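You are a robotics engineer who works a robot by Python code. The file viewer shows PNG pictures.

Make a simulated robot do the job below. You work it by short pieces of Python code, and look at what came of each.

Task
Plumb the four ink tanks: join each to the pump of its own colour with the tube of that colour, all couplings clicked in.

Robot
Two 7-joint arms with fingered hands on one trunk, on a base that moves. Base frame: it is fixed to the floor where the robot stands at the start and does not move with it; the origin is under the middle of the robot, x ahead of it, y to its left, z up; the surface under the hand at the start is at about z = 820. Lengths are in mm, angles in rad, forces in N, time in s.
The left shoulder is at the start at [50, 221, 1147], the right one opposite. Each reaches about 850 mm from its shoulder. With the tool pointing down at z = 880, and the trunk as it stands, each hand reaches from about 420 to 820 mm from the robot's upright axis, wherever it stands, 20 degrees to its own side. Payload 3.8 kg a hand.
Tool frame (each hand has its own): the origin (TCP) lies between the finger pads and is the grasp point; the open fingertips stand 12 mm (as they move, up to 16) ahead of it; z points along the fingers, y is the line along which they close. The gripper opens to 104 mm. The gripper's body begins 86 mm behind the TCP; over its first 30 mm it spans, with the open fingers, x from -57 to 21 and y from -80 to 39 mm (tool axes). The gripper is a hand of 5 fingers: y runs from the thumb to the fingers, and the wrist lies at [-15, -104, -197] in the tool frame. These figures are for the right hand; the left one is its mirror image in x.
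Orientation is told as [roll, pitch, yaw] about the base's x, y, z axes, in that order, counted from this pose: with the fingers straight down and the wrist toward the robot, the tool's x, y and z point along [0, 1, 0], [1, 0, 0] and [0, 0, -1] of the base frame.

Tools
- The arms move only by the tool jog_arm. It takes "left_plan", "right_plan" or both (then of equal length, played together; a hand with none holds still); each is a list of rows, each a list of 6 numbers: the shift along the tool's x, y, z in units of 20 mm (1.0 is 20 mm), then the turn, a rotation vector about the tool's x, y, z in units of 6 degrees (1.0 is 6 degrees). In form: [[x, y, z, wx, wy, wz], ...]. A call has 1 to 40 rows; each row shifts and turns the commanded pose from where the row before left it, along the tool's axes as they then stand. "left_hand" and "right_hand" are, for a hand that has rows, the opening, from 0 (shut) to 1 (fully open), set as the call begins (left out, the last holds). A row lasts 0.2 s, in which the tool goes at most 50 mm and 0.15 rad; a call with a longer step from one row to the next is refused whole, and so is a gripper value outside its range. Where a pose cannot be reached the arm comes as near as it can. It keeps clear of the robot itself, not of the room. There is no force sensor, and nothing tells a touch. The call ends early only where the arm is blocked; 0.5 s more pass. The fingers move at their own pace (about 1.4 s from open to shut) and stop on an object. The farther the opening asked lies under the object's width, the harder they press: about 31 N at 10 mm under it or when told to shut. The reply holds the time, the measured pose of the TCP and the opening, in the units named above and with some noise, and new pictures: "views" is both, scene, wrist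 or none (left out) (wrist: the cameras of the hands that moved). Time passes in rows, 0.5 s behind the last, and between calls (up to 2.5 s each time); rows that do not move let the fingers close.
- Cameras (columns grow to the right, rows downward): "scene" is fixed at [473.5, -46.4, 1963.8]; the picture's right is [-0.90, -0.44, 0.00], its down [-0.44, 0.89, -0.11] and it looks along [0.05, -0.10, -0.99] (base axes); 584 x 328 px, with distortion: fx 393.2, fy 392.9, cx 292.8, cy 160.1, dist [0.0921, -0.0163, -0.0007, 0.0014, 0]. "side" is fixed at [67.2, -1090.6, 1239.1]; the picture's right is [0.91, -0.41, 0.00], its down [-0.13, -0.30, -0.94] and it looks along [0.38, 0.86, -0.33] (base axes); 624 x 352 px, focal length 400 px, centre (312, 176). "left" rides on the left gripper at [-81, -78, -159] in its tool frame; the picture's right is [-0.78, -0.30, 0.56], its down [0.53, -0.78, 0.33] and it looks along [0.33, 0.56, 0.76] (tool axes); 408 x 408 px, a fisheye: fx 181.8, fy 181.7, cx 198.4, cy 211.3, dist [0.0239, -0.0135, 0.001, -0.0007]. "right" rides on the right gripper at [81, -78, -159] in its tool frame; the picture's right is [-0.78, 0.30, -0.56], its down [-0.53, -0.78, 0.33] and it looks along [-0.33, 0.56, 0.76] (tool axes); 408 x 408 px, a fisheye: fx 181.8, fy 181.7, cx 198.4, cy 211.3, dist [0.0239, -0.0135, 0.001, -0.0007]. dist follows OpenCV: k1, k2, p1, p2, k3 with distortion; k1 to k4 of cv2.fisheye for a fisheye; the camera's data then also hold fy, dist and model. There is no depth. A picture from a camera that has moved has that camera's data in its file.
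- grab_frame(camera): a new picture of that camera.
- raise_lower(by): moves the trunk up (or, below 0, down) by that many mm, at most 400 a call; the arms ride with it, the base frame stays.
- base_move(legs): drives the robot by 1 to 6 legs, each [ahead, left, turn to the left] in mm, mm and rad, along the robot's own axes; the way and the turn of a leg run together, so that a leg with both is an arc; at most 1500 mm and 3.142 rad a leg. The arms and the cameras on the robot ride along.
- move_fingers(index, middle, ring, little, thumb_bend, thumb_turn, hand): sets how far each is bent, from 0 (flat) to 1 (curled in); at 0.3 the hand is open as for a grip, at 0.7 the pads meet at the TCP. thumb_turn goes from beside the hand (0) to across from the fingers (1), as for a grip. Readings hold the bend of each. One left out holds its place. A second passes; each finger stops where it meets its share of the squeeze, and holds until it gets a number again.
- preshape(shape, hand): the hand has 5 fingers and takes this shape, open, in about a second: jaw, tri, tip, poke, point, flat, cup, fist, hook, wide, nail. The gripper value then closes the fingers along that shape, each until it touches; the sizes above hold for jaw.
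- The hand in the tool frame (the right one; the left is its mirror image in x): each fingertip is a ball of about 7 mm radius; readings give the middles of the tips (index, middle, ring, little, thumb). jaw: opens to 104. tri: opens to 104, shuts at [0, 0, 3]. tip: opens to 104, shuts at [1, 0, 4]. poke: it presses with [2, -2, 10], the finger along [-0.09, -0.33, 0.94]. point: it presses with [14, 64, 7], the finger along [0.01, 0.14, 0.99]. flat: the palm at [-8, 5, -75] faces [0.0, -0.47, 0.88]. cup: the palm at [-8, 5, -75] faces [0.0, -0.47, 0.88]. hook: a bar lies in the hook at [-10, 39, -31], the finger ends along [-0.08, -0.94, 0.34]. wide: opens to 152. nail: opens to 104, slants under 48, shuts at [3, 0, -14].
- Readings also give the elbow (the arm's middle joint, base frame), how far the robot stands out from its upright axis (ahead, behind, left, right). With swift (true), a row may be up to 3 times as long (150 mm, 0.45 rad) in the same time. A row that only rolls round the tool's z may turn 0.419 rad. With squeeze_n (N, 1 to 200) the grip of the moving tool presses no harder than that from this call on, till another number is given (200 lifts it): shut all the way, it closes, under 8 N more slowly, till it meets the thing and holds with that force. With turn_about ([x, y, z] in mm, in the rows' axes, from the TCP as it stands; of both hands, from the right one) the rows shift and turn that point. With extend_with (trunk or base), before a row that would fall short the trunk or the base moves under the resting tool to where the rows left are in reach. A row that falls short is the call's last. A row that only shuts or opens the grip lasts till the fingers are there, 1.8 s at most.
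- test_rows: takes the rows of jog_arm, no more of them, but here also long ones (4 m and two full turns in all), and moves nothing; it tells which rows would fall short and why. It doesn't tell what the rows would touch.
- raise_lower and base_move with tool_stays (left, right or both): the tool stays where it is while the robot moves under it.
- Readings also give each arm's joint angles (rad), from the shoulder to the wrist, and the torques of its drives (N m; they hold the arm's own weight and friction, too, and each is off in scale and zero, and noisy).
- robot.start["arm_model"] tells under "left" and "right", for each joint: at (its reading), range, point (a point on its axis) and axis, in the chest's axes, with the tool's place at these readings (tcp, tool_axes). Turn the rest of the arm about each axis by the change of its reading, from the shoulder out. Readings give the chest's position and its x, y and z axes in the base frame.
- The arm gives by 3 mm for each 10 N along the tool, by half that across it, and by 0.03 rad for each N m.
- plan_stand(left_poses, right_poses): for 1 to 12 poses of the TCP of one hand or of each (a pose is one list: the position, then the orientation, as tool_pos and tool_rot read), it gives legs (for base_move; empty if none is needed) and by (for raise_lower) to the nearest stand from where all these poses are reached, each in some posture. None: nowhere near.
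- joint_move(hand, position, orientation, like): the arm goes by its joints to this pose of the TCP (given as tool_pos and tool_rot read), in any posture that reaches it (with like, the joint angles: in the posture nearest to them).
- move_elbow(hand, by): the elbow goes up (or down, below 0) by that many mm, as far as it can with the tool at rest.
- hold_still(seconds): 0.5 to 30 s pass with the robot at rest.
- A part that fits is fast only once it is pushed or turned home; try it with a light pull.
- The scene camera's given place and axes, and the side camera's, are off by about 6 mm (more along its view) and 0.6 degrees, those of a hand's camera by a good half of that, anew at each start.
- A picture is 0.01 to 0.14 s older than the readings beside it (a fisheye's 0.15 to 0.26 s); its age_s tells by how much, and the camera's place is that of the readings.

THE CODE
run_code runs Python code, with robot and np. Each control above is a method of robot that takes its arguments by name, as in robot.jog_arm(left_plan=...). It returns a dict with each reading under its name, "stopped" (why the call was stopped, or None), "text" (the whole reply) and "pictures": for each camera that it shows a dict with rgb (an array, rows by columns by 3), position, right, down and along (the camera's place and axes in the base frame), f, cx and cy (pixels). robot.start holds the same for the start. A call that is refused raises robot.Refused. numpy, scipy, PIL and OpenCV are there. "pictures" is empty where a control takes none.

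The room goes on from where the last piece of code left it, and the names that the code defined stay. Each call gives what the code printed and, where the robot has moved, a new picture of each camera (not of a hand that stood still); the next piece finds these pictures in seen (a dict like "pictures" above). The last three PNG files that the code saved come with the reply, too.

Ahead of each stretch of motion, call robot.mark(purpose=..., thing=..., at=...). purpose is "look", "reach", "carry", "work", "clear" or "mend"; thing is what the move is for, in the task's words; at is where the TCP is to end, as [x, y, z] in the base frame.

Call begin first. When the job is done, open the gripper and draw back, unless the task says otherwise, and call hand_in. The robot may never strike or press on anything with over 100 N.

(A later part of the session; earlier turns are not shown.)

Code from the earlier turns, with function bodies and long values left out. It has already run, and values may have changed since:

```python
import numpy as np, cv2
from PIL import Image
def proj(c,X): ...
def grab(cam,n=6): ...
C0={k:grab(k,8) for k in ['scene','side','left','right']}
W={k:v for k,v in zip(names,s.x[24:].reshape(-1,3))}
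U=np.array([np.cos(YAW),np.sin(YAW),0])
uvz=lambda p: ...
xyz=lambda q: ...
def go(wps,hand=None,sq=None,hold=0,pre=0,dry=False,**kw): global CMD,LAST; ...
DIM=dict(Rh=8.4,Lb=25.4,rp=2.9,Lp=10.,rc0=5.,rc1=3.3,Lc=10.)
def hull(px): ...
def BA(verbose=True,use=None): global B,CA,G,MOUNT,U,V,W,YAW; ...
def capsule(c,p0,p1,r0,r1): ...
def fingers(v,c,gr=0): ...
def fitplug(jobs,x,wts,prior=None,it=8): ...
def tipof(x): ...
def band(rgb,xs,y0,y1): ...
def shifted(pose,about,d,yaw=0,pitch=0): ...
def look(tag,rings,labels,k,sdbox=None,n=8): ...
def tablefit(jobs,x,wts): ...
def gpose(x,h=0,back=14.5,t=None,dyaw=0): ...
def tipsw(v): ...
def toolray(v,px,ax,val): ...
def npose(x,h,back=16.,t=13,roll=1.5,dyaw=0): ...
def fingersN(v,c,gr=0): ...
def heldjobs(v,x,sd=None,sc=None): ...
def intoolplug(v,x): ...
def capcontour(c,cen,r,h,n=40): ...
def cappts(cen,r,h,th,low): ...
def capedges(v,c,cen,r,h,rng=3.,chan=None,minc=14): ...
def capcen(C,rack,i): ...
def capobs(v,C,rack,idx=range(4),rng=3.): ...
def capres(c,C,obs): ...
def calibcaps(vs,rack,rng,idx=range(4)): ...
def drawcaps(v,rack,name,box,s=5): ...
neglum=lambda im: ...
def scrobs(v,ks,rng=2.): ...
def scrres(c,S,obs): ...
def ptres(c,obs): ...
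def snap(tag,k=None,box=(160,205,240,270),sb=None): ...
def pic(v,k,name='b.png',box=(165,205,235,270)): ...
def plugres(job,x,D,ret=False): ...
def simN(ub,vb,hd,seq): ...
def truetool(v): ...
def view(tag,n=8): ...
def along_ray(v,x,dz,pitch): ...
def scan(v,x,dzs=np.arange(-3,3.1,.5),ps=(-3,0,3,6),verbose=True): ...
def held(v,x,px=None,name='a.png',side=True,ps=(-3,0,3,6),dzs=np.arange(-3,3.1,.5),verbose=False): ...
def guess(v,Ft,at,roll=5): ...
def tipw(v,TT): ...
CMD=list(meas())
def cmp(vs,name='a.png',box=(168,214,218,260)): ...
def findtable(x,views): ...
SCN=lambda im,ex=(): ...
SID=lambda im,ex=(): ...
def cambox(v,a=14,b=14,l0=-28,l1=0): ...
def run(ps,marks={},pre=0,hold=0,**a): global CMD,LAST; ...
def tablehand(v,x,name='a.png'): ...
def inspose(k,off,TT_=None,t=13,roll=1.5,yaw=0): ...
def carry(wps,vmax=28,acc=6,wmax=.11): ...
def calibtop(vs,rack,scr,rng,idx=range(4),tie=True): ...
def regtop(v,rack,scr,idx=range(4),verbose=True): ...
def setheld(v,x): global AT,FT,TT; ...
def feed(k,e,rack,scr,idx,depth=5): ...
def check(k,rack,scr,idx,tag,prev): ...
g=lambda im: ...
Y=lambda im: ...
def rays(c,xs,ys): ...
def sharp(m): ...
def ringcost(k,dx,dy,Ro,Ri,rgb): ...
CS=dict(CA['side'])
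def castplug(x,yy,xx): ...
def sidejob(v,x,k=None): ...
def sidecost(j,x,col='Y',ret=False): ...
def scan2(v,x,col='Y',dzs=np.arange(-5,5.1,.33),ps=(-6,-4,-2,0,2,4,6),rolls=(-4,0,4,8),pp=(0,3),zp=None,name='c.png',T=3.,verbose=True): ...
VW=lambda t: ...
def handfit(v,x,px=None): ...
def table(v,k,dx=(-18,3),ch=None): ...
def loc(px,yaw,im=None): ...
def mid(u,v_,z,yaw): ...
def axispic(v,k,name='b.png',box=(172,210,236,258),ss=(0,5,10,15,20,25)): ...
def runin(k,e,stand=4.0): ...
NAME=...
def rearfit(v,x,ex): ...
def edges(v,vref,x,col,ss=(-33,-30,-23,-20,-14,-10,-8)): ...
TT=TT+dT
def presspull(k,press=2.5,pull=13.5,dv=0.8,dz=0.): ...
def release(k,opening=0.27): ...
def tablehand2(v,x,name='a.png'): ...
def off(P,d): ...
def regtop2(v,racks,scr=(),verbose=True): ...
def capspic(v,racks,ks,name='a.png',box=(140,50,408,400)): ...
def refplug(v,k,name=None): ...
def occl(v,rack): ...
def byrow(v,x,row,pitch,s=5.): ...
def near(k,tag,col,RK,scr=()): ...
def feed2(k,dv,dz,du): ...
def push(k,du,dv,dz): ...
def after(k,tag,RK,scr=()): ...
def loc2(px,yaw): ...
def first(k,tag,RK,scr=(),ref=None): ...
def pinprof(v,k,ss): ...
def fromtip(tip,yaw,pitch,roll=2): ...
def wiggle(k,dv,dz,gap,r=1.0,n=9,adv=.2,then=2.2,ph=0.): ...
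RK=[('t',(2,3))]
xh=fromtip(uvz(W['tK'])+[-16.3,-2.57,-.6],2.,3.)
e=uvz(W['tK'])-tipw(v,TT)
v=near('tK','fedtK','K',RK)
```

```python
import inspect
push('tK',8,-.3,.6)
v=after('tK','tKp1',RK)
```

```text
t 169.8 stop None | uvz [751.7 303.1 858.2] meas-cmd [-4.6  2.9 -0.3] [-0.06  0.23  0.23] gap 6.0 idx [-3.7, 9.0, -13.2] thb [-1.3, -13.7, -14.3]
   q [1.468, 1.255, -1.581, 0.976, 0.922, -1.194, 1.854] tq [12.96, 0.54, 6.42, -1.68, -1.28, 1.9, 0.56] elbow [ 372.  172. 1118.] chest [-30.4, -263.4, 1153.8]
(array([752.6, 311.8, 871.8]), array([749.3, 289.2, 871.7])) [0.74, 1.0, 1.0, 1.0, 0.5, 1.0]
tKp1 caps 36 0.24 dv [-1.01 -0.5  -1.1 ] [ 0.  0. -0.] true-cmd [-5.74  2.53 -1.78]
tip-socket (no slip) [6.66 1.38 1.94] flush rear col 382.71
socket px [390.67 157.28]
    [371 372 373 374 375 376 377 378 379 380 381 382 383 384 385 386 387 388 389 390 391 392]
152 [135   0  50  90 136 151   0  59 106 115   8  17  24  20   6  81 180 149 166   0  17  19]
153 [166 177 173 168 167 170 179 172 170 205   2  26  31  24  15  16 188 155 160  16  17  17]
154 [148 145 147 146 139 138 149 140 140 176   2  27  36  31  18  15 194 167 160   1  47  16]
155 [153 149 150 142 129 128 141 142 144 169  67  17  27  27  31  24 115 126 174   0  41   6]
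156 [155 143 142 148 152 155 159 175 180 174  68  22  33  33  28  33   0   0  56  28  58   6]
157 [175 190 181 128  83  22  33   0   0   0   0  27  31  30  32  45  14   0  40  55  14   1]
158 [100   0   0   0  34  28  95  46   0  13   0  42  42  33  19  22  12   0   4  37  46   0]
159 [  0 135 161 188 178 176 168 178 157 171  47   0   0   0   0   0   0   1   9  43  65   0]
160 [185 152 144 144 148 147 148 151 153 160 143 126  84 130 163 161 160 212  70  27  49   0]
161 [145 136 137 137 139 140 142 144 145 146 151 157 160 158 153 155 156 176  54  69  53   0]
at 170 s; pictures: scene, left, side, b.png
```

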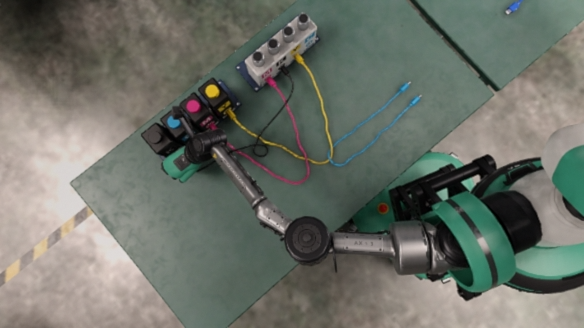

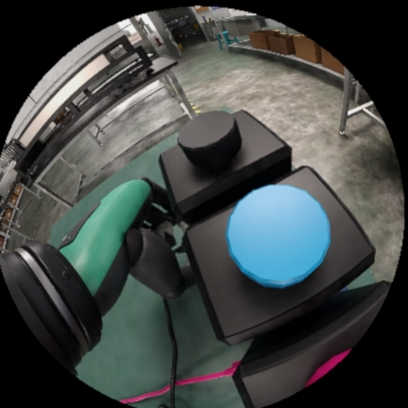

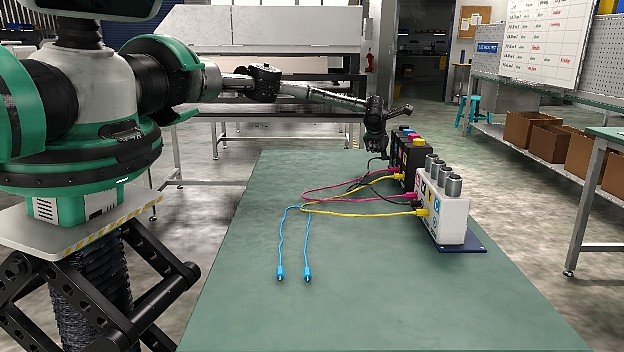

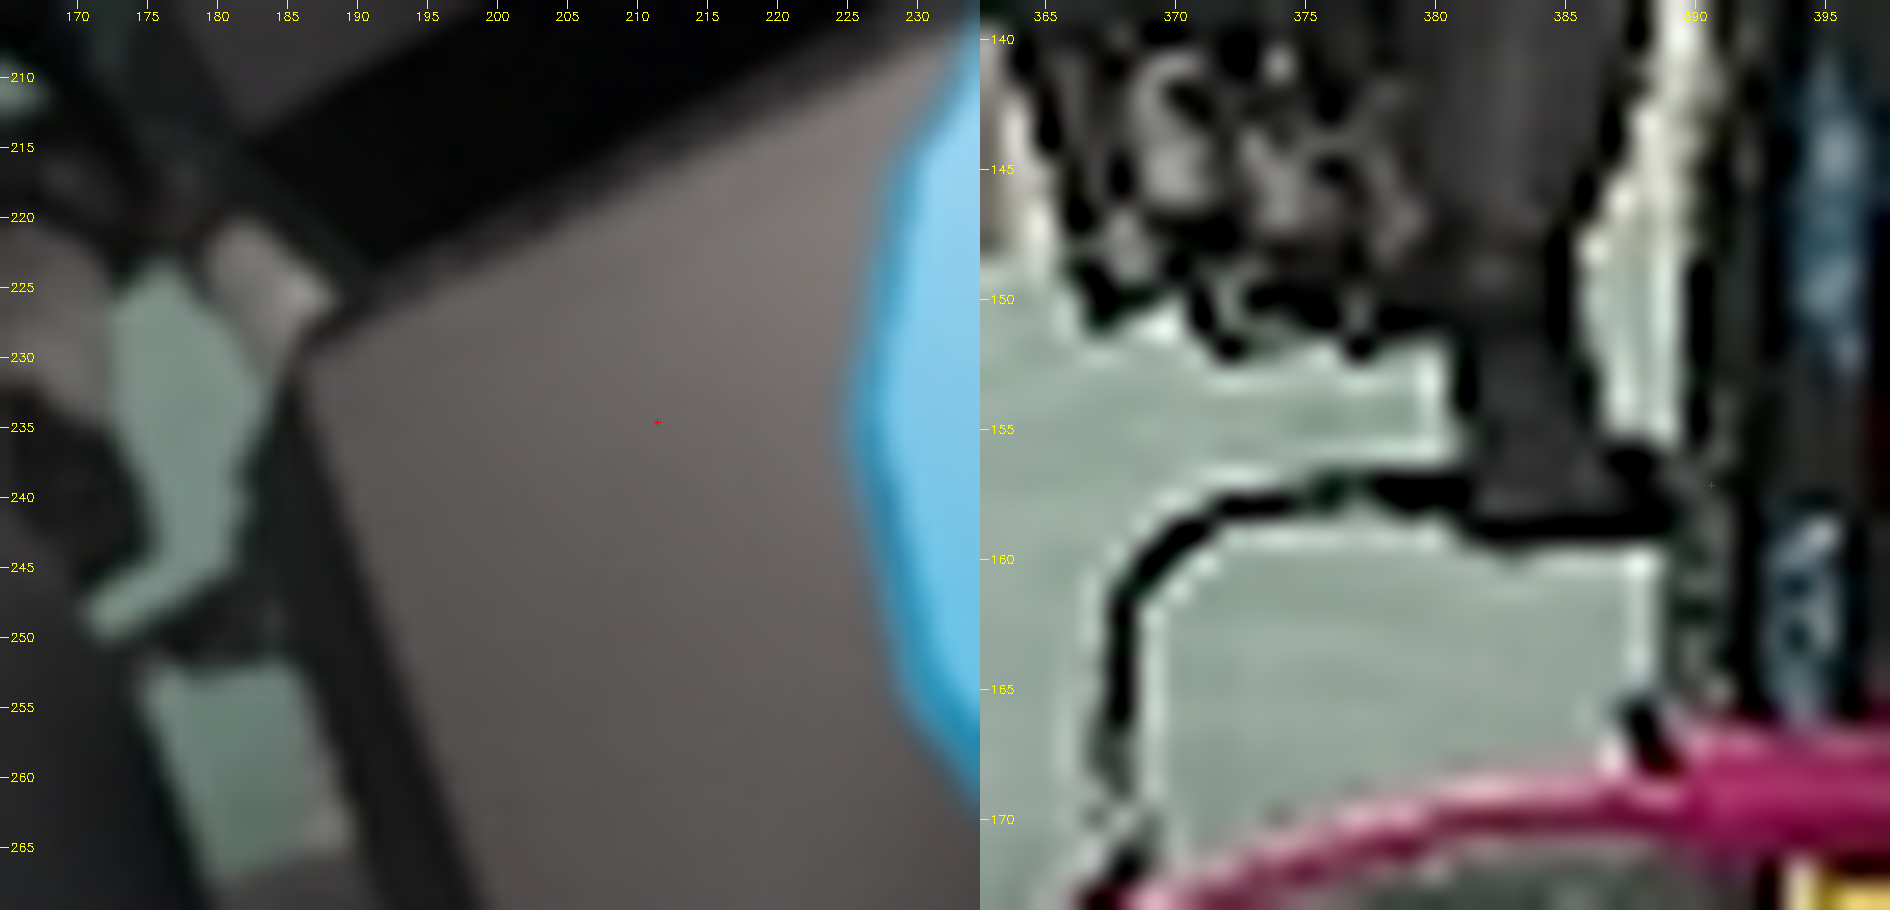

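```python
push('tK',8.5,-.6,.4)
v=after('tK','tKp2',RK)
```

```text
t 171.3 stop None | uvz [756.9 302.  859.2] meas-cmd [-7.9  2.4  0.3] [0.05 0.22 0.58] gap 5.5 idx [-3.1, 10.5, -13.3] thb [3.2, -13.2, -14.8]
   q [1.466, 1.22, -1.576, 0.922, 0.923, -1.19, 1.836] tq [16.57, -2.22, 7.66, -0.84, -1.51, 3.67, 0.79] elbow [ 379.  165. 1120.] chest [-31.7, -262.3, 1152.9]
(array([757.1, 312.3, 873. ]), array([750. , 288.8, 872.5])) [0.74, 1.0, 1.0, 1.0, 0.5, 1.0]
tKp2 caps 34 0.23 dv [-1.53  0.25 -0.86] [0.01 0.01 0.  ] true-cmd [-9.68  2.91 -0.68]
tip-socket (no slip) [11.26  1.31  3.4 ] flush rear col 382.71
socket px [390.67 157.28]
    [371 372 373 374 375 376 377 378 379 380 381 382 383 384 385 386 387 388 389 390 391 392]
152 [152 168  78  81 120 151 190  83  83 128 146  20  34  39  42  12 106 176 160   0  13  15]
153 [148 151 161 159 157 152 150 154 157 147 168   5  38  38  37  22  53 167 151   5  12  15]
154 [143 142 146 147 147 142 136 132 133 126 166   4  35  40  39  25   8 136 148   0  46   9]
155 [148 142 151 138 134 134 135 142 143 153 151  19  36  38  40  32  11 110  69   0  33   3]
156 [157 162 162 171 160 140 132 163 111  83  47   1  37  36  39  26  36   0   0 160  36   4]
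157 [127 105   0   0   0   0   0   0   0  31   0  15  52  26  39  32  54   0   0  51   0   2]
158 [  0   0  89 128 158 184 181 187  87  39  59   7  39  25  28  23  24   0   0  35  42   1]
159 [131 185 171 161 153 146 144 149 158 167 133   0   0   0   0   0   0   0   0  41  53   0]
160 [153 139 137 140 144 146 145 146 148 148 154 173 149 149 181 183 185 205  71  24  37   0]
161 [139 135 137 138 137 138 142 144 142 143 145 145 149 149 147 147 150 172  52  62  49   0]
at 171 s; pictures: scene, left, side, b.png
```

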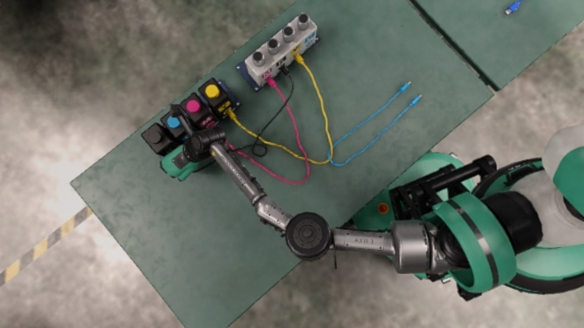

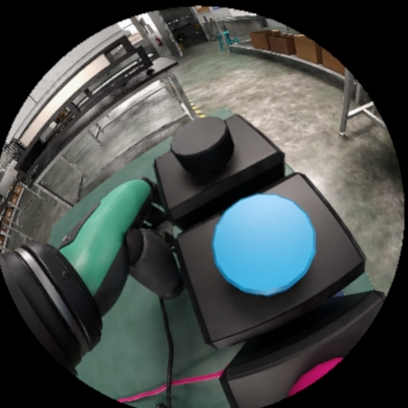

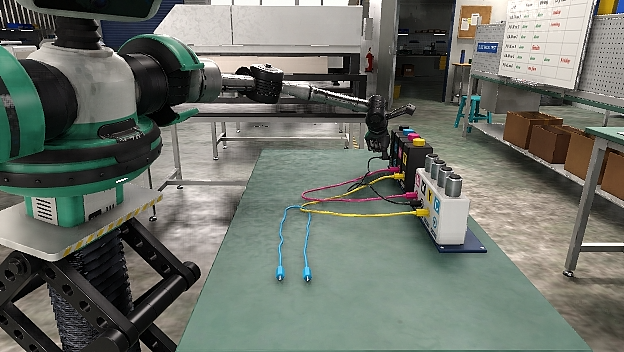

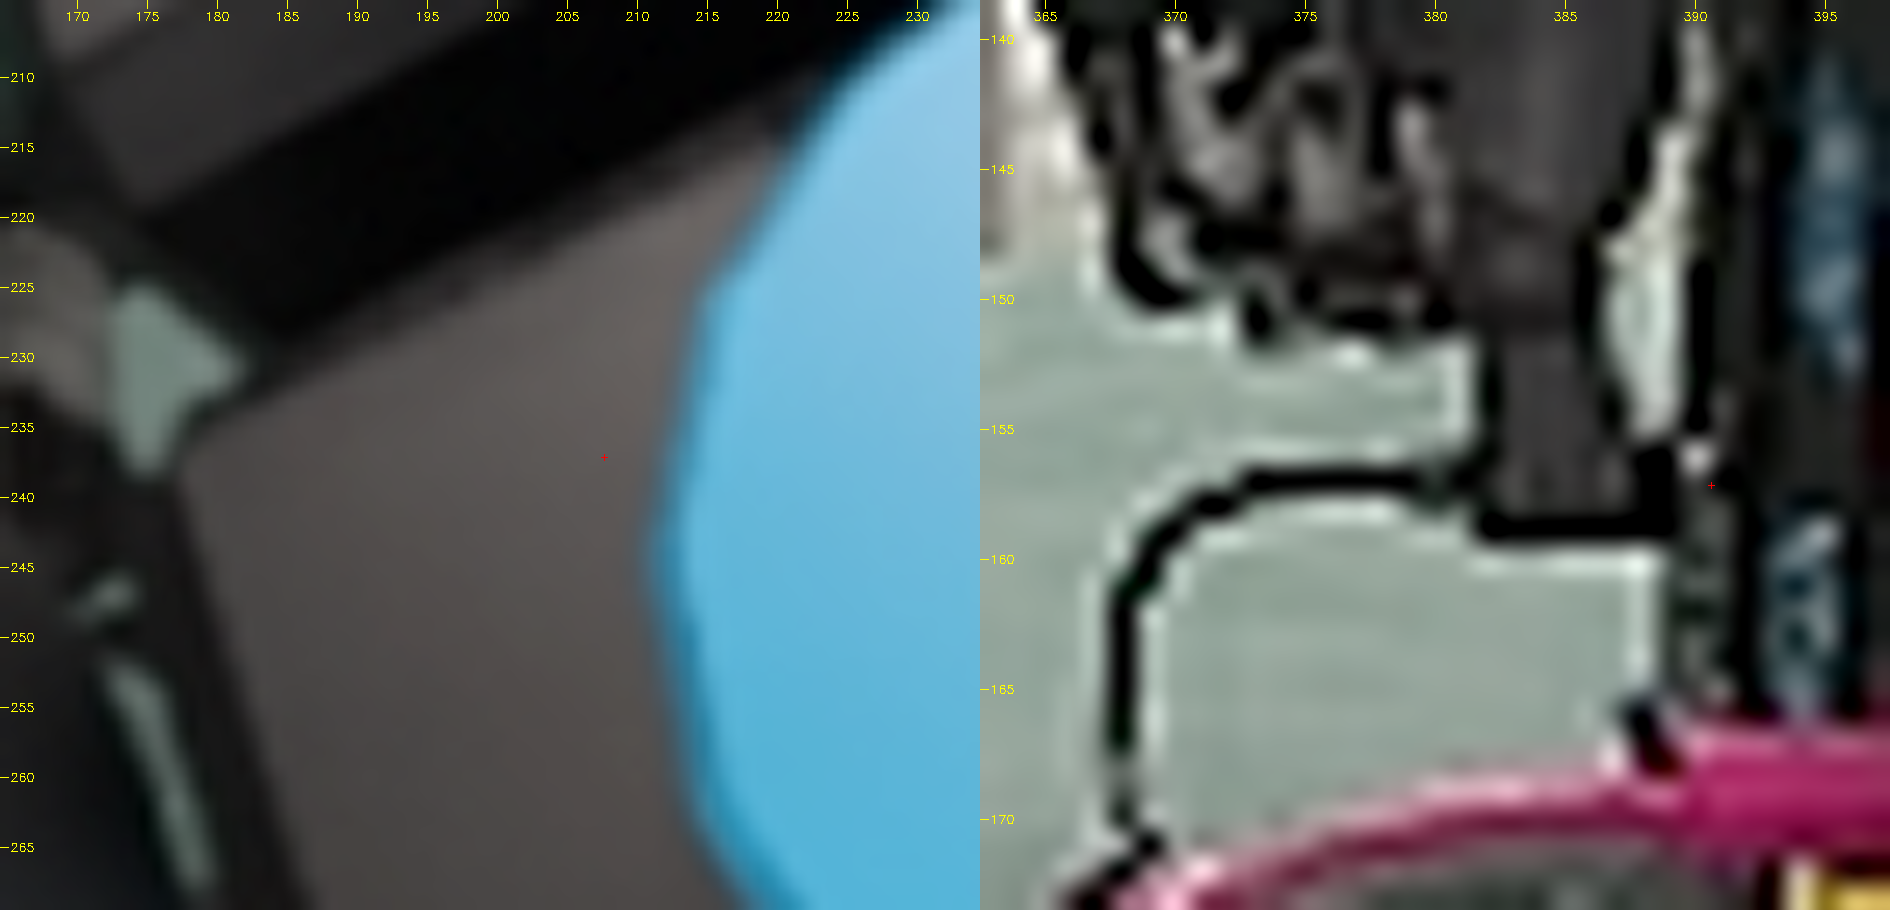

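```python
sd=grab('side',8)
table({'sd':sd},'tK',dx=(-19,3)); table({'sd':C0['side']},'tK',dx=(-19,3))
for s in (0,-25.3,-31,-35,-38): print(s,proj(CS,W['tK']+s*U).round(2),proj(CS,W['tY']+s*U).round(2),proj(CS,W['tM']+s*U).round(2))
table({'sd':sd},'tY',dx=(-19,3));table({'sd':sd},'tM',dx=(-19,3))
print(DIM)
```

```text
socket px [390.67 157.28]
    [371 372 373 374 375 376 377 378 379 380 381 382 383 384 385 386 387 388 389 390 391 392]
152 [152 169  78  81 120 152 190  84  83 129 146  21  35  39  42  12 107 176 160   0  14  15]
153 [148 152 160 160 158 152 150 154 157 146 168   4  38  37  37  21  53 167 151   5  11  13]
154 [143 142 145 147 147 141 137 132 133 126 166   4  35  39  40  25   7 136 149   0  46   9]
155 [148 143 151 139 134 134 136 142 144 154 151  20  36  37  40  32  11 110  69   0  34   3]
156 [158 162 162 171 161 140 132 162 112  84  47   2  37  36  39  25  35   0   0 161  35   4]
157 [126 104   0   0   0   0   0   0   0  31   0  16  53  26  39  32  53   0   0  51   0   1]
158 [  0   0  89 127 158 184 181 187  87  40  59   8  39  25  29  23  24   0   0  35  41   1]
159 [131 186 171 160 154 146 144 149 158 167 133   0   0   0   0   0   0   0   0  41  54   0]
160 [153 139 138 140 144 146 144 146 147 147 154 174 150 150 181 182 185 206  71  23  37   0]
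161 [139 135 139 138 137 138 142 144 142 143 145 146 149 149 147 147 151 172  53  63  48   0]
socket px [390.67 157.28]
    [371 372 373 374 375 376 377 378 379 380 381 382 383 384 385 386 387 388 389 390 391 392]
152 [153 153 155 156 155 151 151 152 149 145 143 144 147 150 149 152 154 158 169   5  36  34]
153 [151 149 149 150 150 153 154 151 153 156 158 153 153 156 161 163 163 164 165  51  29  31]
154 [149 149 150 151 150 150 146 142 140 142 146 153 156 154 150 153 155 161 165   8  69  28]
155 [150 151 154 143 135 134 139 143 143 143 141 143 141 144 147 146 148 155 160   5  61  13]
156 [152 144 140 138 140 136 139 142 141 143 147 148 151 153 150 150 151 158 130  62  90  13]
157 [154 153 156 154 152 149 148 143 140 141 140 141 146 148 150 150 152 164  97  21  27   3]
158 [151 147 150 150 152 154 153 153 149 139 140 141 143 146 153 152 153 168 101  57  77   1]
159 [153 154 156 155 150 150 149 150 152 149 145 145 146 149 149 149 149 167  45  56  78   0]
160 [141 140 143 147 149 153 155 156 153 150 146 147 147 144 148 149 153 178  56  30  36   1]
161 [146 144 144 142 141 144 147 149 148 147 148 148 148 146 147 148 152 175  54 102  80   0]
0 [390.67 157.28] [402.93 175.49] [398.47 168.83]
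-25.3 [383.01 157.25] [394.11 175.45] [390.07 168.79]
-31 [381.29 157.24] [392.12 175.44] [388.17 168.78]
-35 [380.07 157.23] [390.72 175.44] [386.85 168.78]
-38 [379.17 157.23] [389.68 175.43] [385.85 168.77]
socket px [402.93 175.49]
    [383 384 385 386 387 388 389 390 391 392 393 394 395 396 397 398 399 400 401 402 403 404]
170 [ 42  47  43  42  41  39  48  44  58  52  48  45  45  43  39  26  43   8   1  18  12  18]
171 [ 71  69  66  67  70  68  42  55  46  47  40  36  35  43  36  22  92   5   2  66 218   5]
172 [ 63  60  57  57  64  46  48  48  30  44   6 143  48   7   9  39  16   1   1  91 148 143]
173 [ 40  36  79  69  40  51  48  49  34  22   6 178  89 154 150 199  40  45  40  54 126  73]
174 [ 39  34  77  65  37  42  30  20  41   2  29 179 221 206 210 227 144 188 165 164 123 104]
175 [ 19  12   8  34  22   9 128 123 124 196 211 135 167 158 160 158 156 143 148 155 106 123]
176 [143 220 240 246 247 247 233 215 178 179 166 123 184 177 177 173 165 166 151 159 122 119]
177 [178 148 134 124 102  85  80  57  96 105 114  84 124 126 114 106 106  96  94  95  67  63]
178 [ 99  69  19  26  28  34  28  33  29  23   6 131 139 129 126 111 102 113 112 108 113  42]
179 [ 26  36  46  50  50  53  49  44  32  26  18   9  37  26   9  76 135   0   2 108 147  55]
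socket px [398.47 168.83]
    [379 380 381 382 383 384 385 386 387 388 389 390 391 392 393 394 395 396 397 398 399 400]
164 [145 146 145 146 143 141 138 141 143 178  40  67  13   0  41  55  31   4  27  13  15  21]
165 [140 144 143 143 145 144 139 140 129 102  49  42  82   0  37  91  34   0  29  60 110  17]
166 [144 140 140 139 140 140 138 151  77   0  94  60  41   8  10  82  39   4  22  92  75   9]
167 [138 139 140 140 139 135 136 144 152   3  49 142 116 101  94  71  91  89  73  20 123  14]
168 [138 137 125 136 135 139 139 141 185  28  12  78  69  71  73  70  67  63  65  52  46  16]
169 [142 173 170 168 178 134 133 111  75 106 107  64  81  77  76  69  68  68  64  53  52  17]
170 [117  78  61  49  42  47  43  42  41  39  48  44  58  52  48  45  45  43  39  26  43   8]
171 [ 43  50  59  69  71  69  66  67  70  68  42  55  46  47  40  36  35  43  36  22  92   5]
172 [ 74  77  67  61  63  60  57  57  64  46  48  48  30  44   6 143  48   7   9  39  16   1]
173 [ 50  46  46  37  40  36  79  69  40  51  48  49  34  22   6 178  89 154 150 199  40  45]
{'Rh': 8.35, 'Lb': 25.3, 'rp': 3.0, 'Lp': 10.0, 'rc0': 5.3, 'rc1': 3.3, 'Lc': 10.0}
at 171 s; pictures: none, as the robot has not moved
```

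```python
for tag,k in [('fed2tY','tY'),('in3tY','tY'),('in4tY','tY'),('pulltY','tY'),('fedtM','tM'),('in2tM','tM'),('in3tM','tM'),('pulltM','tM'),('fedpM','pM'),('inpM','pM'),('pullpM','pM'),('fed2pK','pK'),('inpK','pK'),('pullpK','pK'),('near2tKb','tK'),('fedtK','tK'),('tKp1','tK'),('tKp2','tK')]:
    q=VW(tag); p,R=truetool(q); T_=q['tips']
    print('%-9s'%tag,'cmd',(uvz(q['cmd'][0])-uvz(W[k])).round(1),'true',(uvz(p)-uvz(W[k])).round(1),'idx',T_[0].round(1),'thb',T_[4].round(1),'| idx u %.1f thb u %.1f'%(uvz(p+R@T_[0])[0]-770.7,uvz(p+R@T_[4])[0]-770.7))
ims=[]
for tag,k in [('in3tM','tM'),('fedtK','tK'),('tKp1','tK'),('tKp2','tK')]:
    q=VW(tag); s=proj(CS,W[k]); x0=int(round(s[0])); y0=int(round(s[1]))
    I=q['sd']['rgb'][y0-10:y0+7,x0-18:x0+6].astype(float); I=(np.clip(I/255,0,1)**0.6*255).astype(np.uint8)
    ims.append(cv2.resize(I,None,fx=30,fy=30,interpolation=cv2.INTER_NEAREST))
Image.fromarray(np.vstack([np.hstack(ims[:2]),np.hstack(ims[2:])])).save('a.png')
```

```text
fed2tY    cmd [-18.4   2.5  -7.4] true [-20.3   3.9 -10.2] idx [ -4.    8.9 -13.2] thb [ -2.9 -12.9 -14.5] | idx u -19.4 thb u -20.8
in3tY     cmd [-10.4   2.3  -7.2] true [-16.    3.9  -9.5] idx [ -3.9   9.2 -12.9] thb [ -0.5 -12.8 -13.9] | idx u -15.1 thb u -18.6
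in4tY     cmd [-2.9  1.7 -9.6] true [ -9.8   4.7 -11.2] idx [ -4.4   8.6 -12.5] thb [ -0.5 -12.8 -13.9] | idx u -8.4 thb u -12.4
pulltY    cmd [-15.4   2.7  -9. ] true [-11.8   4.1 -11.5] idx [ -4.2   7.1 -12.8] thb [ -3.4 -13.7 -13.8] | idx u -10.6 thb u -11.7
fedtM     cmd [-23.1   2.3 -13.1] true [-25.1   4.  -15.8] idx [ -3.5  11.4 -13.1] thb [ -3.1 -13.4 -15.9] | idx u -24.5 thb u -25.6
in2tM     cmd [-15.1   2.1 -11.5] true [-18.6   4.6 -13.2] idx [ -3.8   9.9 -12.6] thb [ -0.1 -13.1 -14.6] | idx u -17.7 thb u -21.8
in3tM     cmd [ -7.1   1.3 -11.3] true [-12.6   3.8 -12.7] idx [ -3.8   9.9 -12.6] thb [ -1.5 -13.8 -14.2] | idx u -11.7 thb u -14.3
pulltM    cmd [-18.1   2.1 -11.3] true [-14.9   3.  -12.8] idx [ -3.3   9.6 -13.2] thb [ -3.8 -13.7 -14.6] | idx u -14.6 thb u -14.5
fedpM     cmd [-20.2   2.6 -10.6] true [-22.3   3.5 -12.3] idx [ -2.4  10.1 -13.4] thb [ -2.5 -13.9 -15. ] | idx u -23.0 thb u -23.4
inpM      cmd [-3.7  1.6 -9.6] true [-11.8   3.1 -10.5] idx [ -3.4  10.4 -12.5] thb [ -0.5 -12.7 -14.8] | idx u -11.3 thb u -14.7
pullpM    cmd [-17.2   2.8  -9.6] true [-14.2   3.5 -11.5] idx [ -3.4  10.4 -12.5] thb [ -3.7 -13.5 -14.7] | idx u -13.8 thb u -14.0
fed2pK    cmd [-20.8   2.  -10.5] true [-22.8   1.7 -11. ] idx [ -3.    9.7 -13.7] thb [ -4.1 -13.4 -15.3] | idx u -23.0 thb u -22.3
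inpK      cmd [-5.   1.7 -9.5] true [-11.8   2.3  -9.7] idx [ -2.8  10.6 -13. ] thb [  0.4 -12.7 -14.7] | idx u -12.1 thb u -15.5
pullpK    cmd [-18.5   2.5  -9.8] true [-14.1   2.6 -10.5] idx [ -4.    9.4 -12.7] thb [ -1.4 -12.8 -14.6] | idx u -13.1 thb u -16.2
near2tKb  cmd [-29.3   3.7 -10.9] true [-29.8   4.8 -13.9] idx [ -3.5  10.4 -13.8] thb [ -3.1 -13.7 -15. ] | idx u -29.1 thb u -30.6
fedtK     cmd [-22.3   2.8 -10.5] true [-24.9   3.4 -12.7] idx [ -3.6  10.2 -12.3] thb [ -3.1 -13.7 -15. ] | idx u -23.8 thb u -25.7
tKp1      cmd [-14.3   2.5  -9.9] true [-20.1   5.1 -11.7] idx [ -3.7   9.  -13.2] thb [ -1.3 -13.7 -14.3] | idx u -19.1 thb u -22.4
tKp2      cmd [-5.8  1.9 -9.5] true [-15.5   4.8 -10.2] idx [ -3.1  10.5 -13.3] thb [  3.2 -13.2 -14.8] | idx u -15.2 thb u -22.2
at 171 s; pictures: a.png
```

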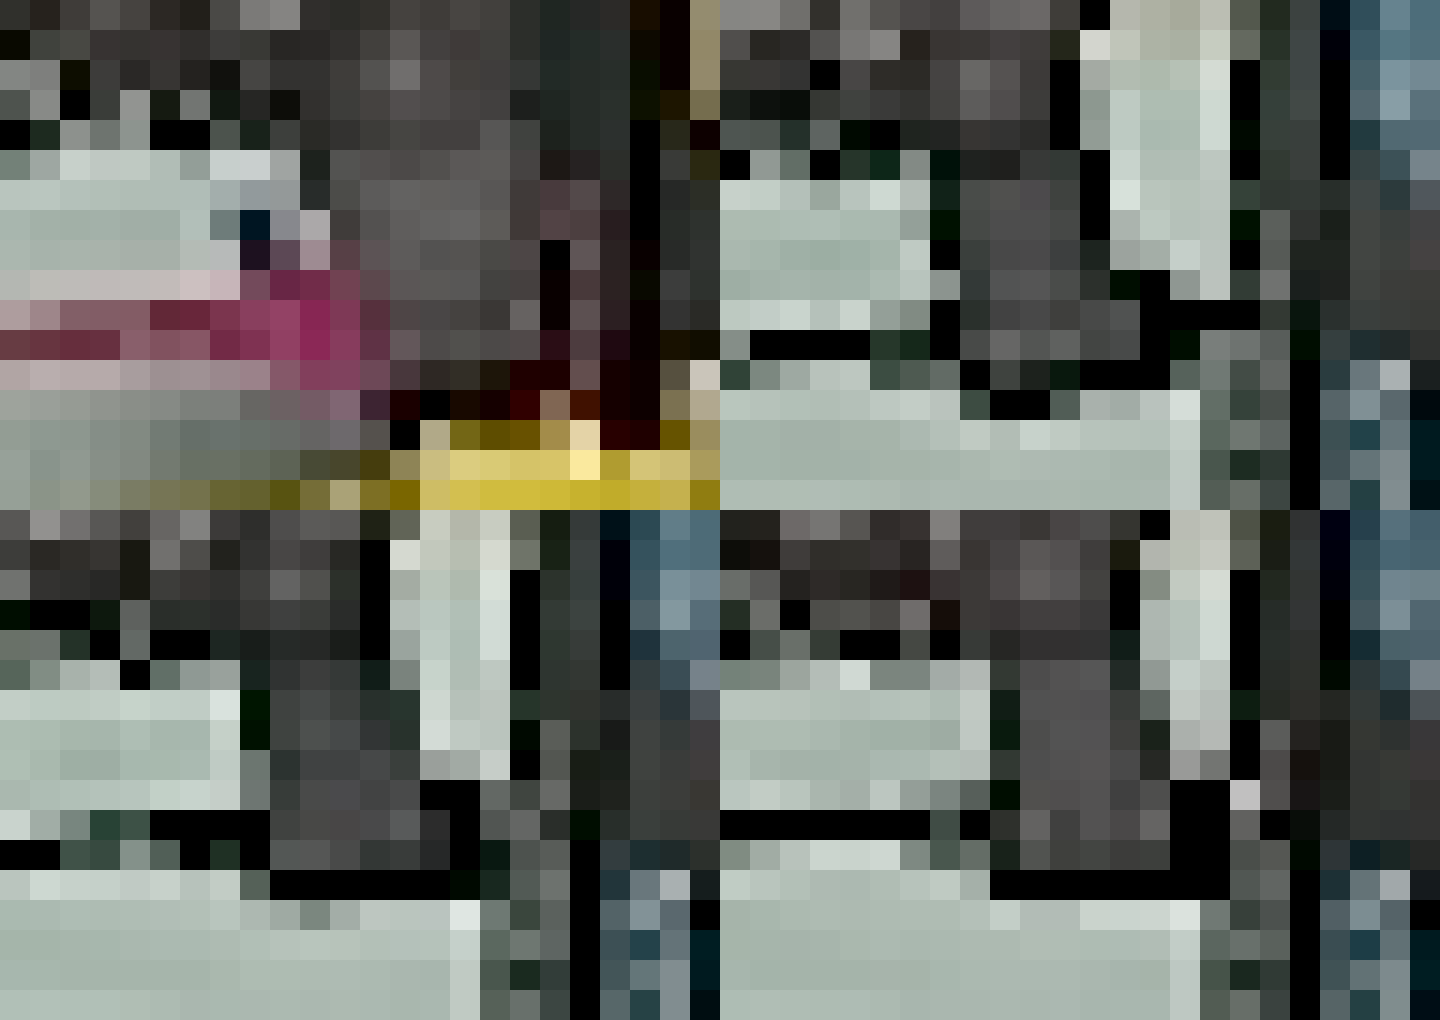

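```python
P1=(CMD[0]+xyz([0,-2.2,-.3]),CMD[1]); P2=(CMD[0]+xyz([2.0,-2.8,-.3]),CMD[1])
robot.mark(purpose='work',thing=NAME['tK'],at=P2[0].tolist()); go([P1,P2],vmax=1.6,acc=2.,hold=1)
v=after('tK','tKp3',RK)
q=v;k='tK';p,R=truetool(q); T_=q['tips']
print('cmd',(uvz(q['cmd'][0])-uvz(W[k])).round(1),'true',(uvz(p)-uvz(W[k])).round(1),'idx',T_[0].round(1),'thb',T_[4].round(1),'| idx u %.1f thb u %.1f'%(uvz(p+R@T_[0])[0]-770.7,uvz(p+R@T_[4])[0]-770.7))
```

```text
t 172.6 stop None | uvz [761.  302.2 857.5] meas-cmd [-5.9  5.5 -1.1] [-0.24  0.12  0.57] gap 5.4 idx [-3.4, 9.8, -12.8] thb [3.2, -13.2, -14.8]
   q [1.468, 1.208, -1.573, 0.906, 0.922, -1.192, 1.834] tq [14.49, -2.79, 6.86, 0.92, -0.57, 3.25, 0.52] elbow [ 382.  159. 1116.] chest [-30.4, -262.6, 1153.2]
(array([761.4, 310.8, 871.4]), array([753.9, 288. , 871.3])) [0.74, 1.0, 1.0, 1.0, 0.5, 1.0]
tKp3 caps 38 0.33 dv [-2.18  0.38 -0.44] [ 0.01  0.01 -0.  ] true-cmd [-8.38  5.   -1.13]
tip-socket (no slip) [14.54  0.66  2.72] flush rear col 382.71
socket px [390.67 157.28]
    [371 372 373 374 375 376 377 378 379 380 381 382 383 384 385 386 387 388 389 390 391 392]
152 [160 155 169  87  28  82 156 190 134  34  92 153  14  27  30  34  18   0 176   0  13  14]
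153 [149 144 150 163 171 166 153 147 149 166 173 194   5  23  28  27  26   0 171   5  11  11]
154 [142 144 143 147 147 144 140 136 128 129 133 163  65  20  33  32  25   0  99   0  26  10]
155 [140 149 148 141 135 134 139 143 144 146 159 152  68  24  34  39  33   0  68  40  22   4]
156 [144 152 155 164 155 169 134 160 153  78  75  86   0  25  28  31  26   4  80   0  42   4]
157 [173 122  53   5   0   0   0   0   0   0  16   0   3  36  27  34  32  48   0   0   9   1]
158 [ 29   0  80 122 159 155 184 179 178 154  26  51   0  36  19  25  15  20   1   0  48   1]
159 [  0 131 176 162 154 150 146 146 148 155 163 186  34   0   0   0   0   0   0   0  66   0]
160 [153 148 137 139 142 146 146 146 147 145 142 147 165 149 154 186 186 204  74  37  25   0]
161 [159 132 132 138 135 139 142 145 142 144 143 143 147 150 150 148 150 172  54  69  52   0]
cmd [-3.8 -0.9 -9.8] true [-12.2   4.1 -11. ] idx [ -3.4   9.8 -12.8] thb [  3.2 -13.2 -14.8] | idx u -11.5 thb u -19.0
at 173 s; pictures: scene, left, side, b.png
```

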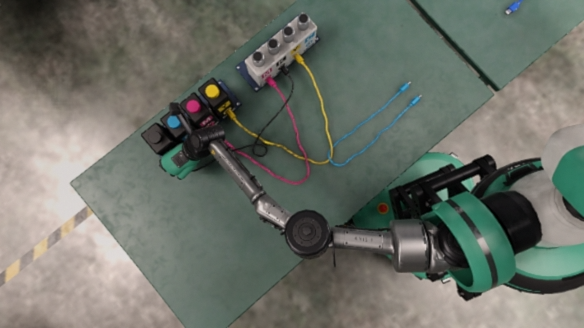

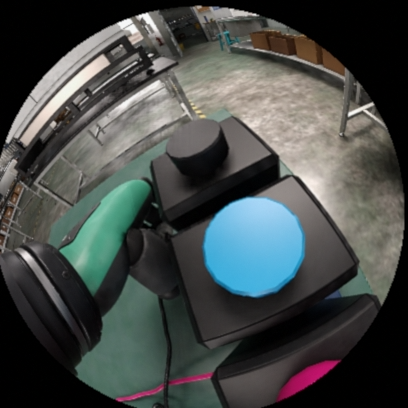

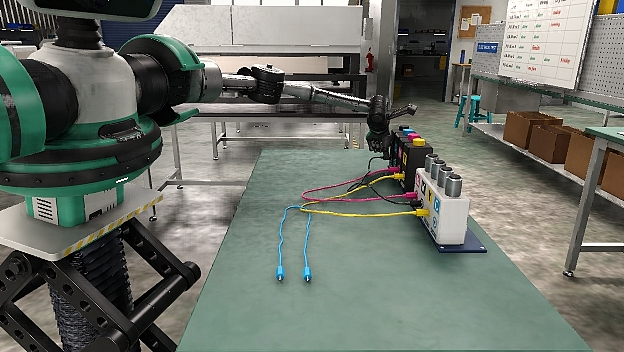

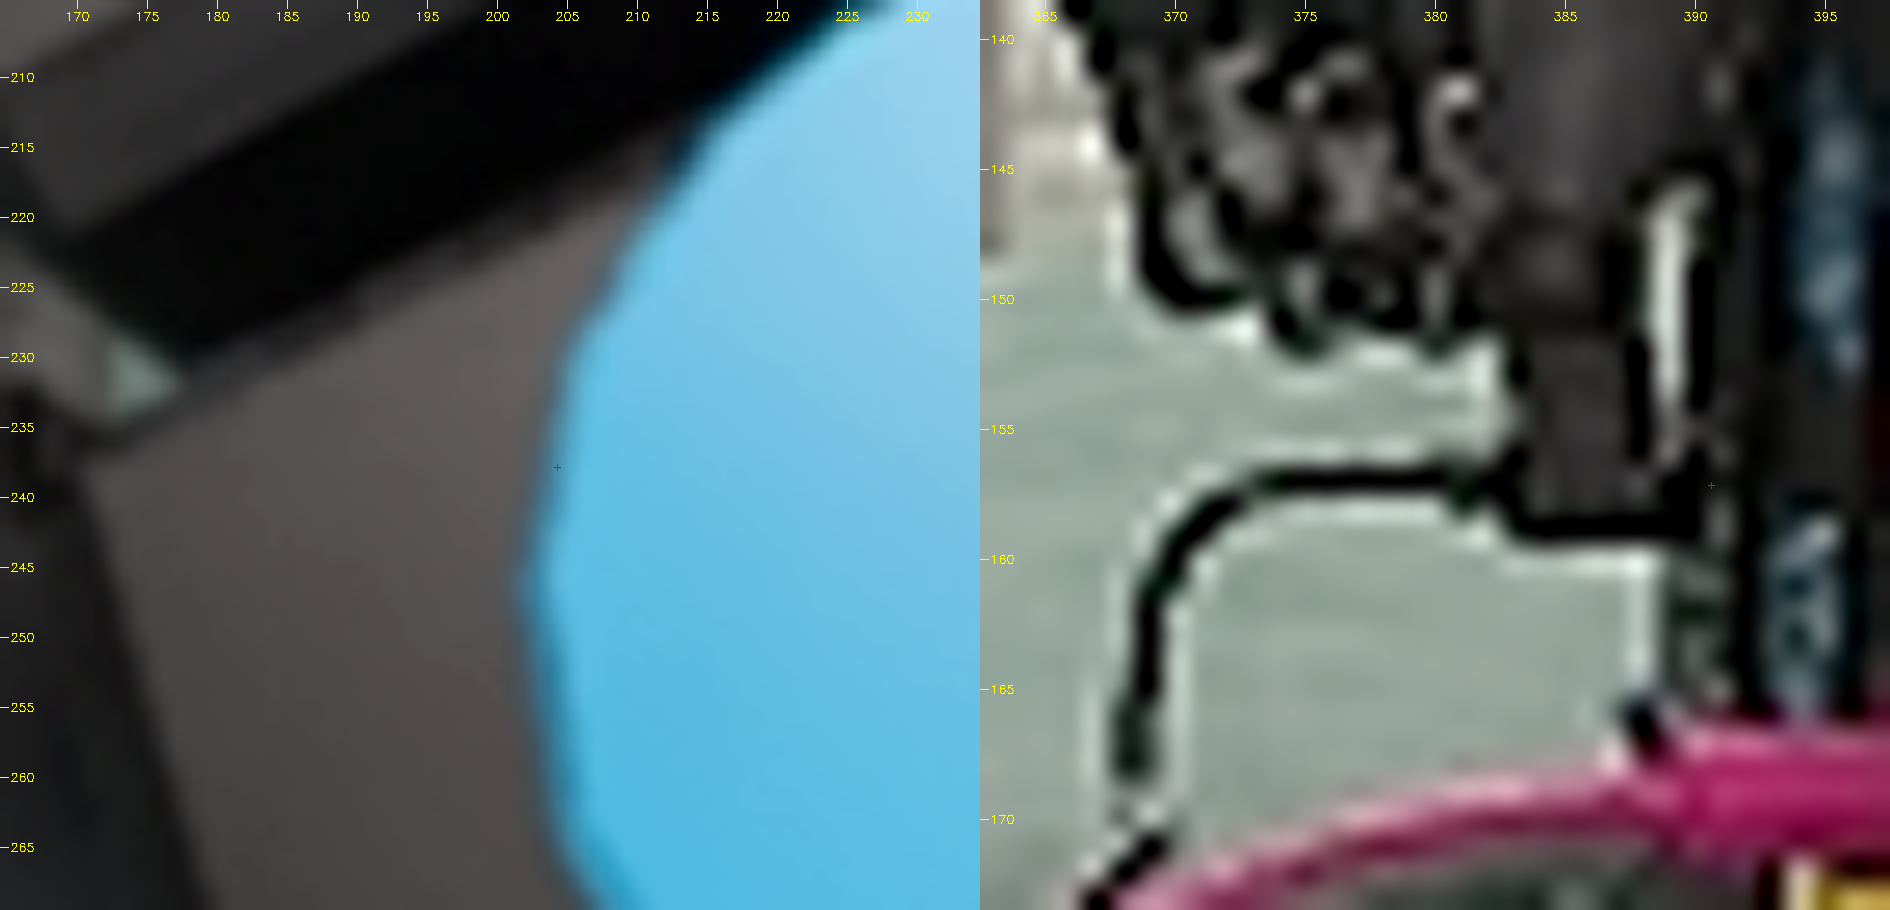

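```python
presspull('tK',press=1.0,pull=16.5,dv=3.0)
v=after('tK','pulltK',RK)
q=v;k='tK';p,R=truetool(q); T_=q['tips']
print('cmd',(uvz(q['cmd'][0])-uvz(W[k])).round(1),'true',(uvz(p)-uvz(W[k])).round(1),'idx',T_[0].round(1),'thb',T_[4].round(1),'| idx u %.1f thb u %.1f'%(uvz(p+R@T_[0])[0]-770.7,uvz(p+R@T_[4])[0]-770.7))
```

```text
t 174.3 stop None | uvz [758.3 300.  858.7] meas-cmd [6.9 0.2 0.1] [-0.18 -0.06 -0.06] gap 5.2 idx [-3.4, 9.8, -12.8] thb [-2.2, -12.9, -14.3]
   q [1.463, 1.255, -1.566, 0.981, 0.915, -1.197, 1.855] tq [6.74, 3.12, 2.22, -2.71, 0.35, -1.75, -0.23] elbow [ 375.  169. 1121.] chest [-25.3, -264.0, 1154.7]
(array([758.8, 308.9, 872.1]), array([756.5, 286.3, 872.8])) [0.74, 1.0, 1.0, 1.0, 0.5, 1.0]
pulltK caps 33 0.39 dv [-1.73  0.25 -0.97] [0.01 0.01 0.01] true-cmd [ 4.92 -0.06 -0.97]
tip-socket (no slip) [12.24 -1.64  2.99] flush rear col 382.71
socket px [390.67 157.28]
    [371 372 373 374 375 376 377 378 379 380 381 382 383 384 385 386 387 388 389 390 391 392]
152 [156 170  91   0   0  97 130 101   0  55 103 117  13  14  27  32  21 112 185   0  15  16]
153 [147 151 133 183 182 167 165 166 178 176 174 198  15  44  46  45  33   0 169   4  13  14]
154 [142 144 146 147 144 141 137 129 120 125 130 174   7  47  55  49  36   0 160   0  28  11]
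155 [147 148 139 134 131 126 131 133 124 129 131 162  70  40  38  39  45   0 104  17  25   4]
156 [147 144 127 133 138 135 138 144 141 150 164 167   0  55  49  48  40   6   0   0  45   5]
157 [148 154 168 172 181 158 153 118  89  45   9  13   0  44  49  45  37  47  20   0   4   0]
158 [162 183  94   0   0   0   0   0   0   0   0   0   0  45  36  34  27  21  16   0  42   1]
159 [134   0   0  96 129 157 178 178 186 154 163  99   0   0   8   1   0   1   3   0  66   0]
160 [  0  85 178 159 153 149 143 151 150 150 150 166 152  86  90 132 164 178  69  37  25   0]
161 [ 29 170 141 135 134 135 134 144 143 145 145 146 153 159 159 158 156 177  56  71  54   0]
cmd [-19.3   2.1  -9.8] true [-14.4   2.1 -10.8] idx [ -3.4   9.8 -12.8] thb [ -2.2 -12.9 -14.3] | idx u -13.7 thb u -16.0
at 174 s; pictures: scene, right, left, side, b.png
```

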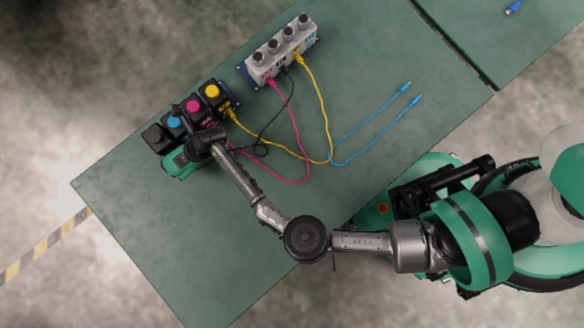

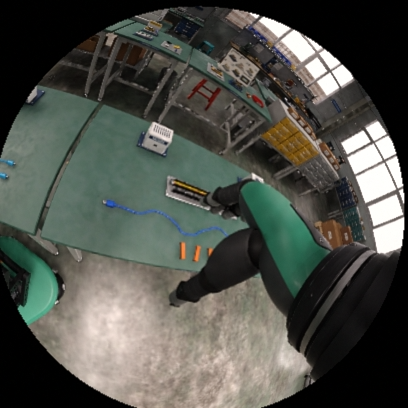

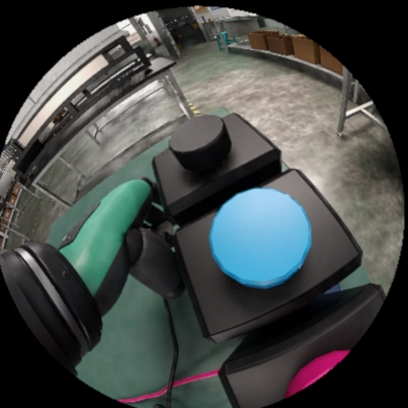

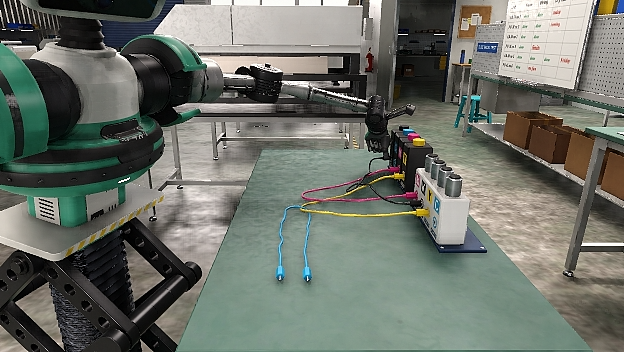

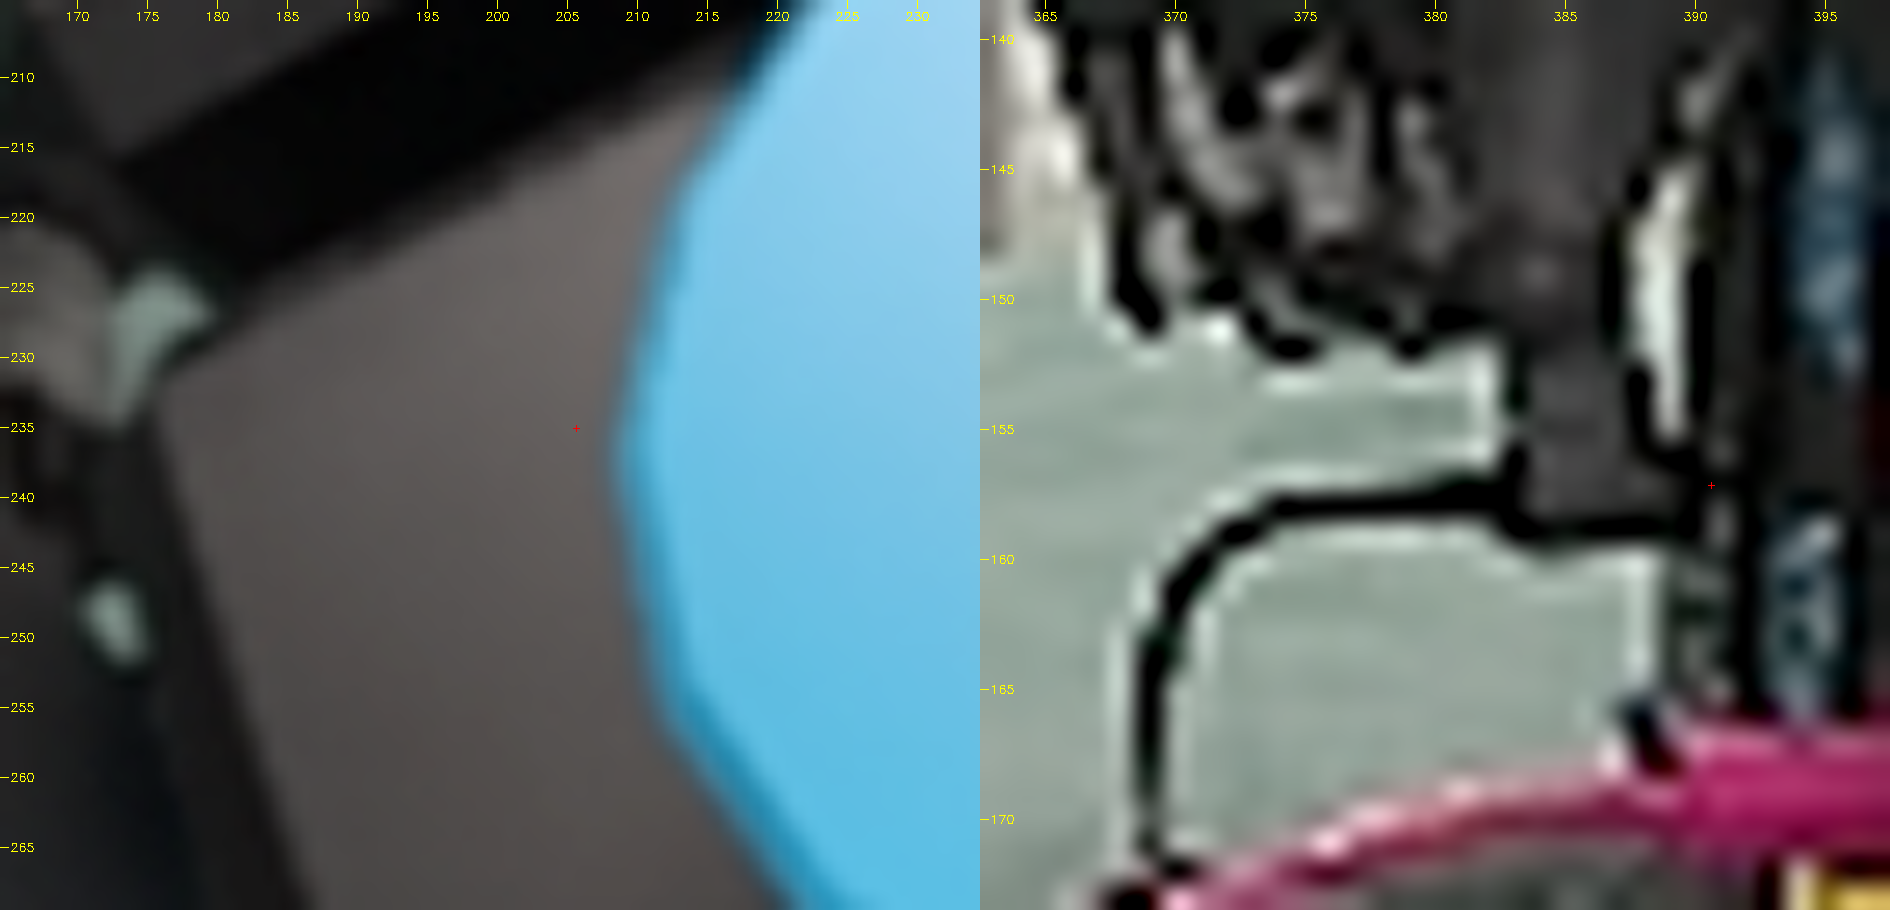

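```python
release('tK')
sc=grab('scene',8); sd=grab('side',4)
table({'sd':sd},'tK',dx=(-19,3))
xCa,ja=loc2((404,86),-88); xCb,jb=loc2((416,99),-90); print(xCa.round(1),xCb.round(1))
I=sc['rgb'][30:200,190:440]; Image.fromarray(cv2.resize(I,None,fx=6,fy=6,interpolation=cv2.INTER_CUBIC)).save('a.png')
I=sd['rgb'][140:300,250:470]; Image.fromarray(cv2.resize(I,None,fx=6,fy=6,interpolation=cv2.INTER_CUBIC)).save('b.png')
```

```text
t 176.7 stop None | uvz [740.2 299.8 881.9] meas-cmd [ 0.8  0.1 -2.7] [-0.13 -0.   -0.06] gap 28.4 idx [-2.8, 20.8, -14.0] thb [-1.5, -22.4, -15.0]
   q [1.491, 1.344, -1.543, 1.115, 0.894, -1.267, 1.857] tq [9.61, 3.2, 5.17, -2.3, -0.75, -0.01, 0.27] elbow [ 355.  186. 1125.] chest [-28.8, -263.9, 1154.1]
socket px [390.67 157.28]
    [371 372 373 374 375 376 377 378 379 380 381 382 383 384 385 386 387 388 389 390 391 392]
152 [152 151 153 155 151 149 146 154 129  30  31  33  19   0 130 155 148 149 164   2  25  29]
153 [148 147 146 147 149 151 150 149 183   0   0   0   0   0 124 166 156 156 160  31  20  23]
154 [145 146 147 149 147 146 143 137 153  81 100 135 199 184 164 157 158 159 163   1  51  22]
155 [148 150 144 140 129 129 134 135 143 151 159 171 154 159 162 134 136 158 156  22  48  11]
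156 [142 145 128 139 139 137 141 145 148 158 172 143   0  14   5   1   4   0   0   0  83  10]
157 [145 163 171 178 170 167 156 118 119  77  48  37   0   5   7   6   4   5   4   0  21   3]
158 [171 118  98   0   0   0   0   0  32   0   0   0   0   5   6   5   5   5  11   0  80   1]
159 [ 86   0   0  94 127 156 181 176 180 151 161  99   0   0   0   0   0   0   0   0  70   0]
160 [  0  90 178 160 152 149 147 150 150 150 151 164 151 121 161 161 162 181  73  36  35   0]
161 [ 84 163 139 136 132 134 137 143 142 144 145 145 151 152 154 152 155 177  55  71  55   0]
[ 501.  -342.6  827.5  -83.6    0.     0. ] [ 501.  -342.6  827.5  -83.6    0.     0. ]
[ 450.4 -339.2  827.5  -83.2   -0.    -0. ] [ 450.8 -339.3  827.5  -83.1    0.     0. ]
[ 501.  -342.6  827.5  -83.6    0.     0. ] [ 450.8 -339.3  827.5  -83.1    0.     0. ]
at 177 s; pictures: scene, left, side, a.png, b.png
```

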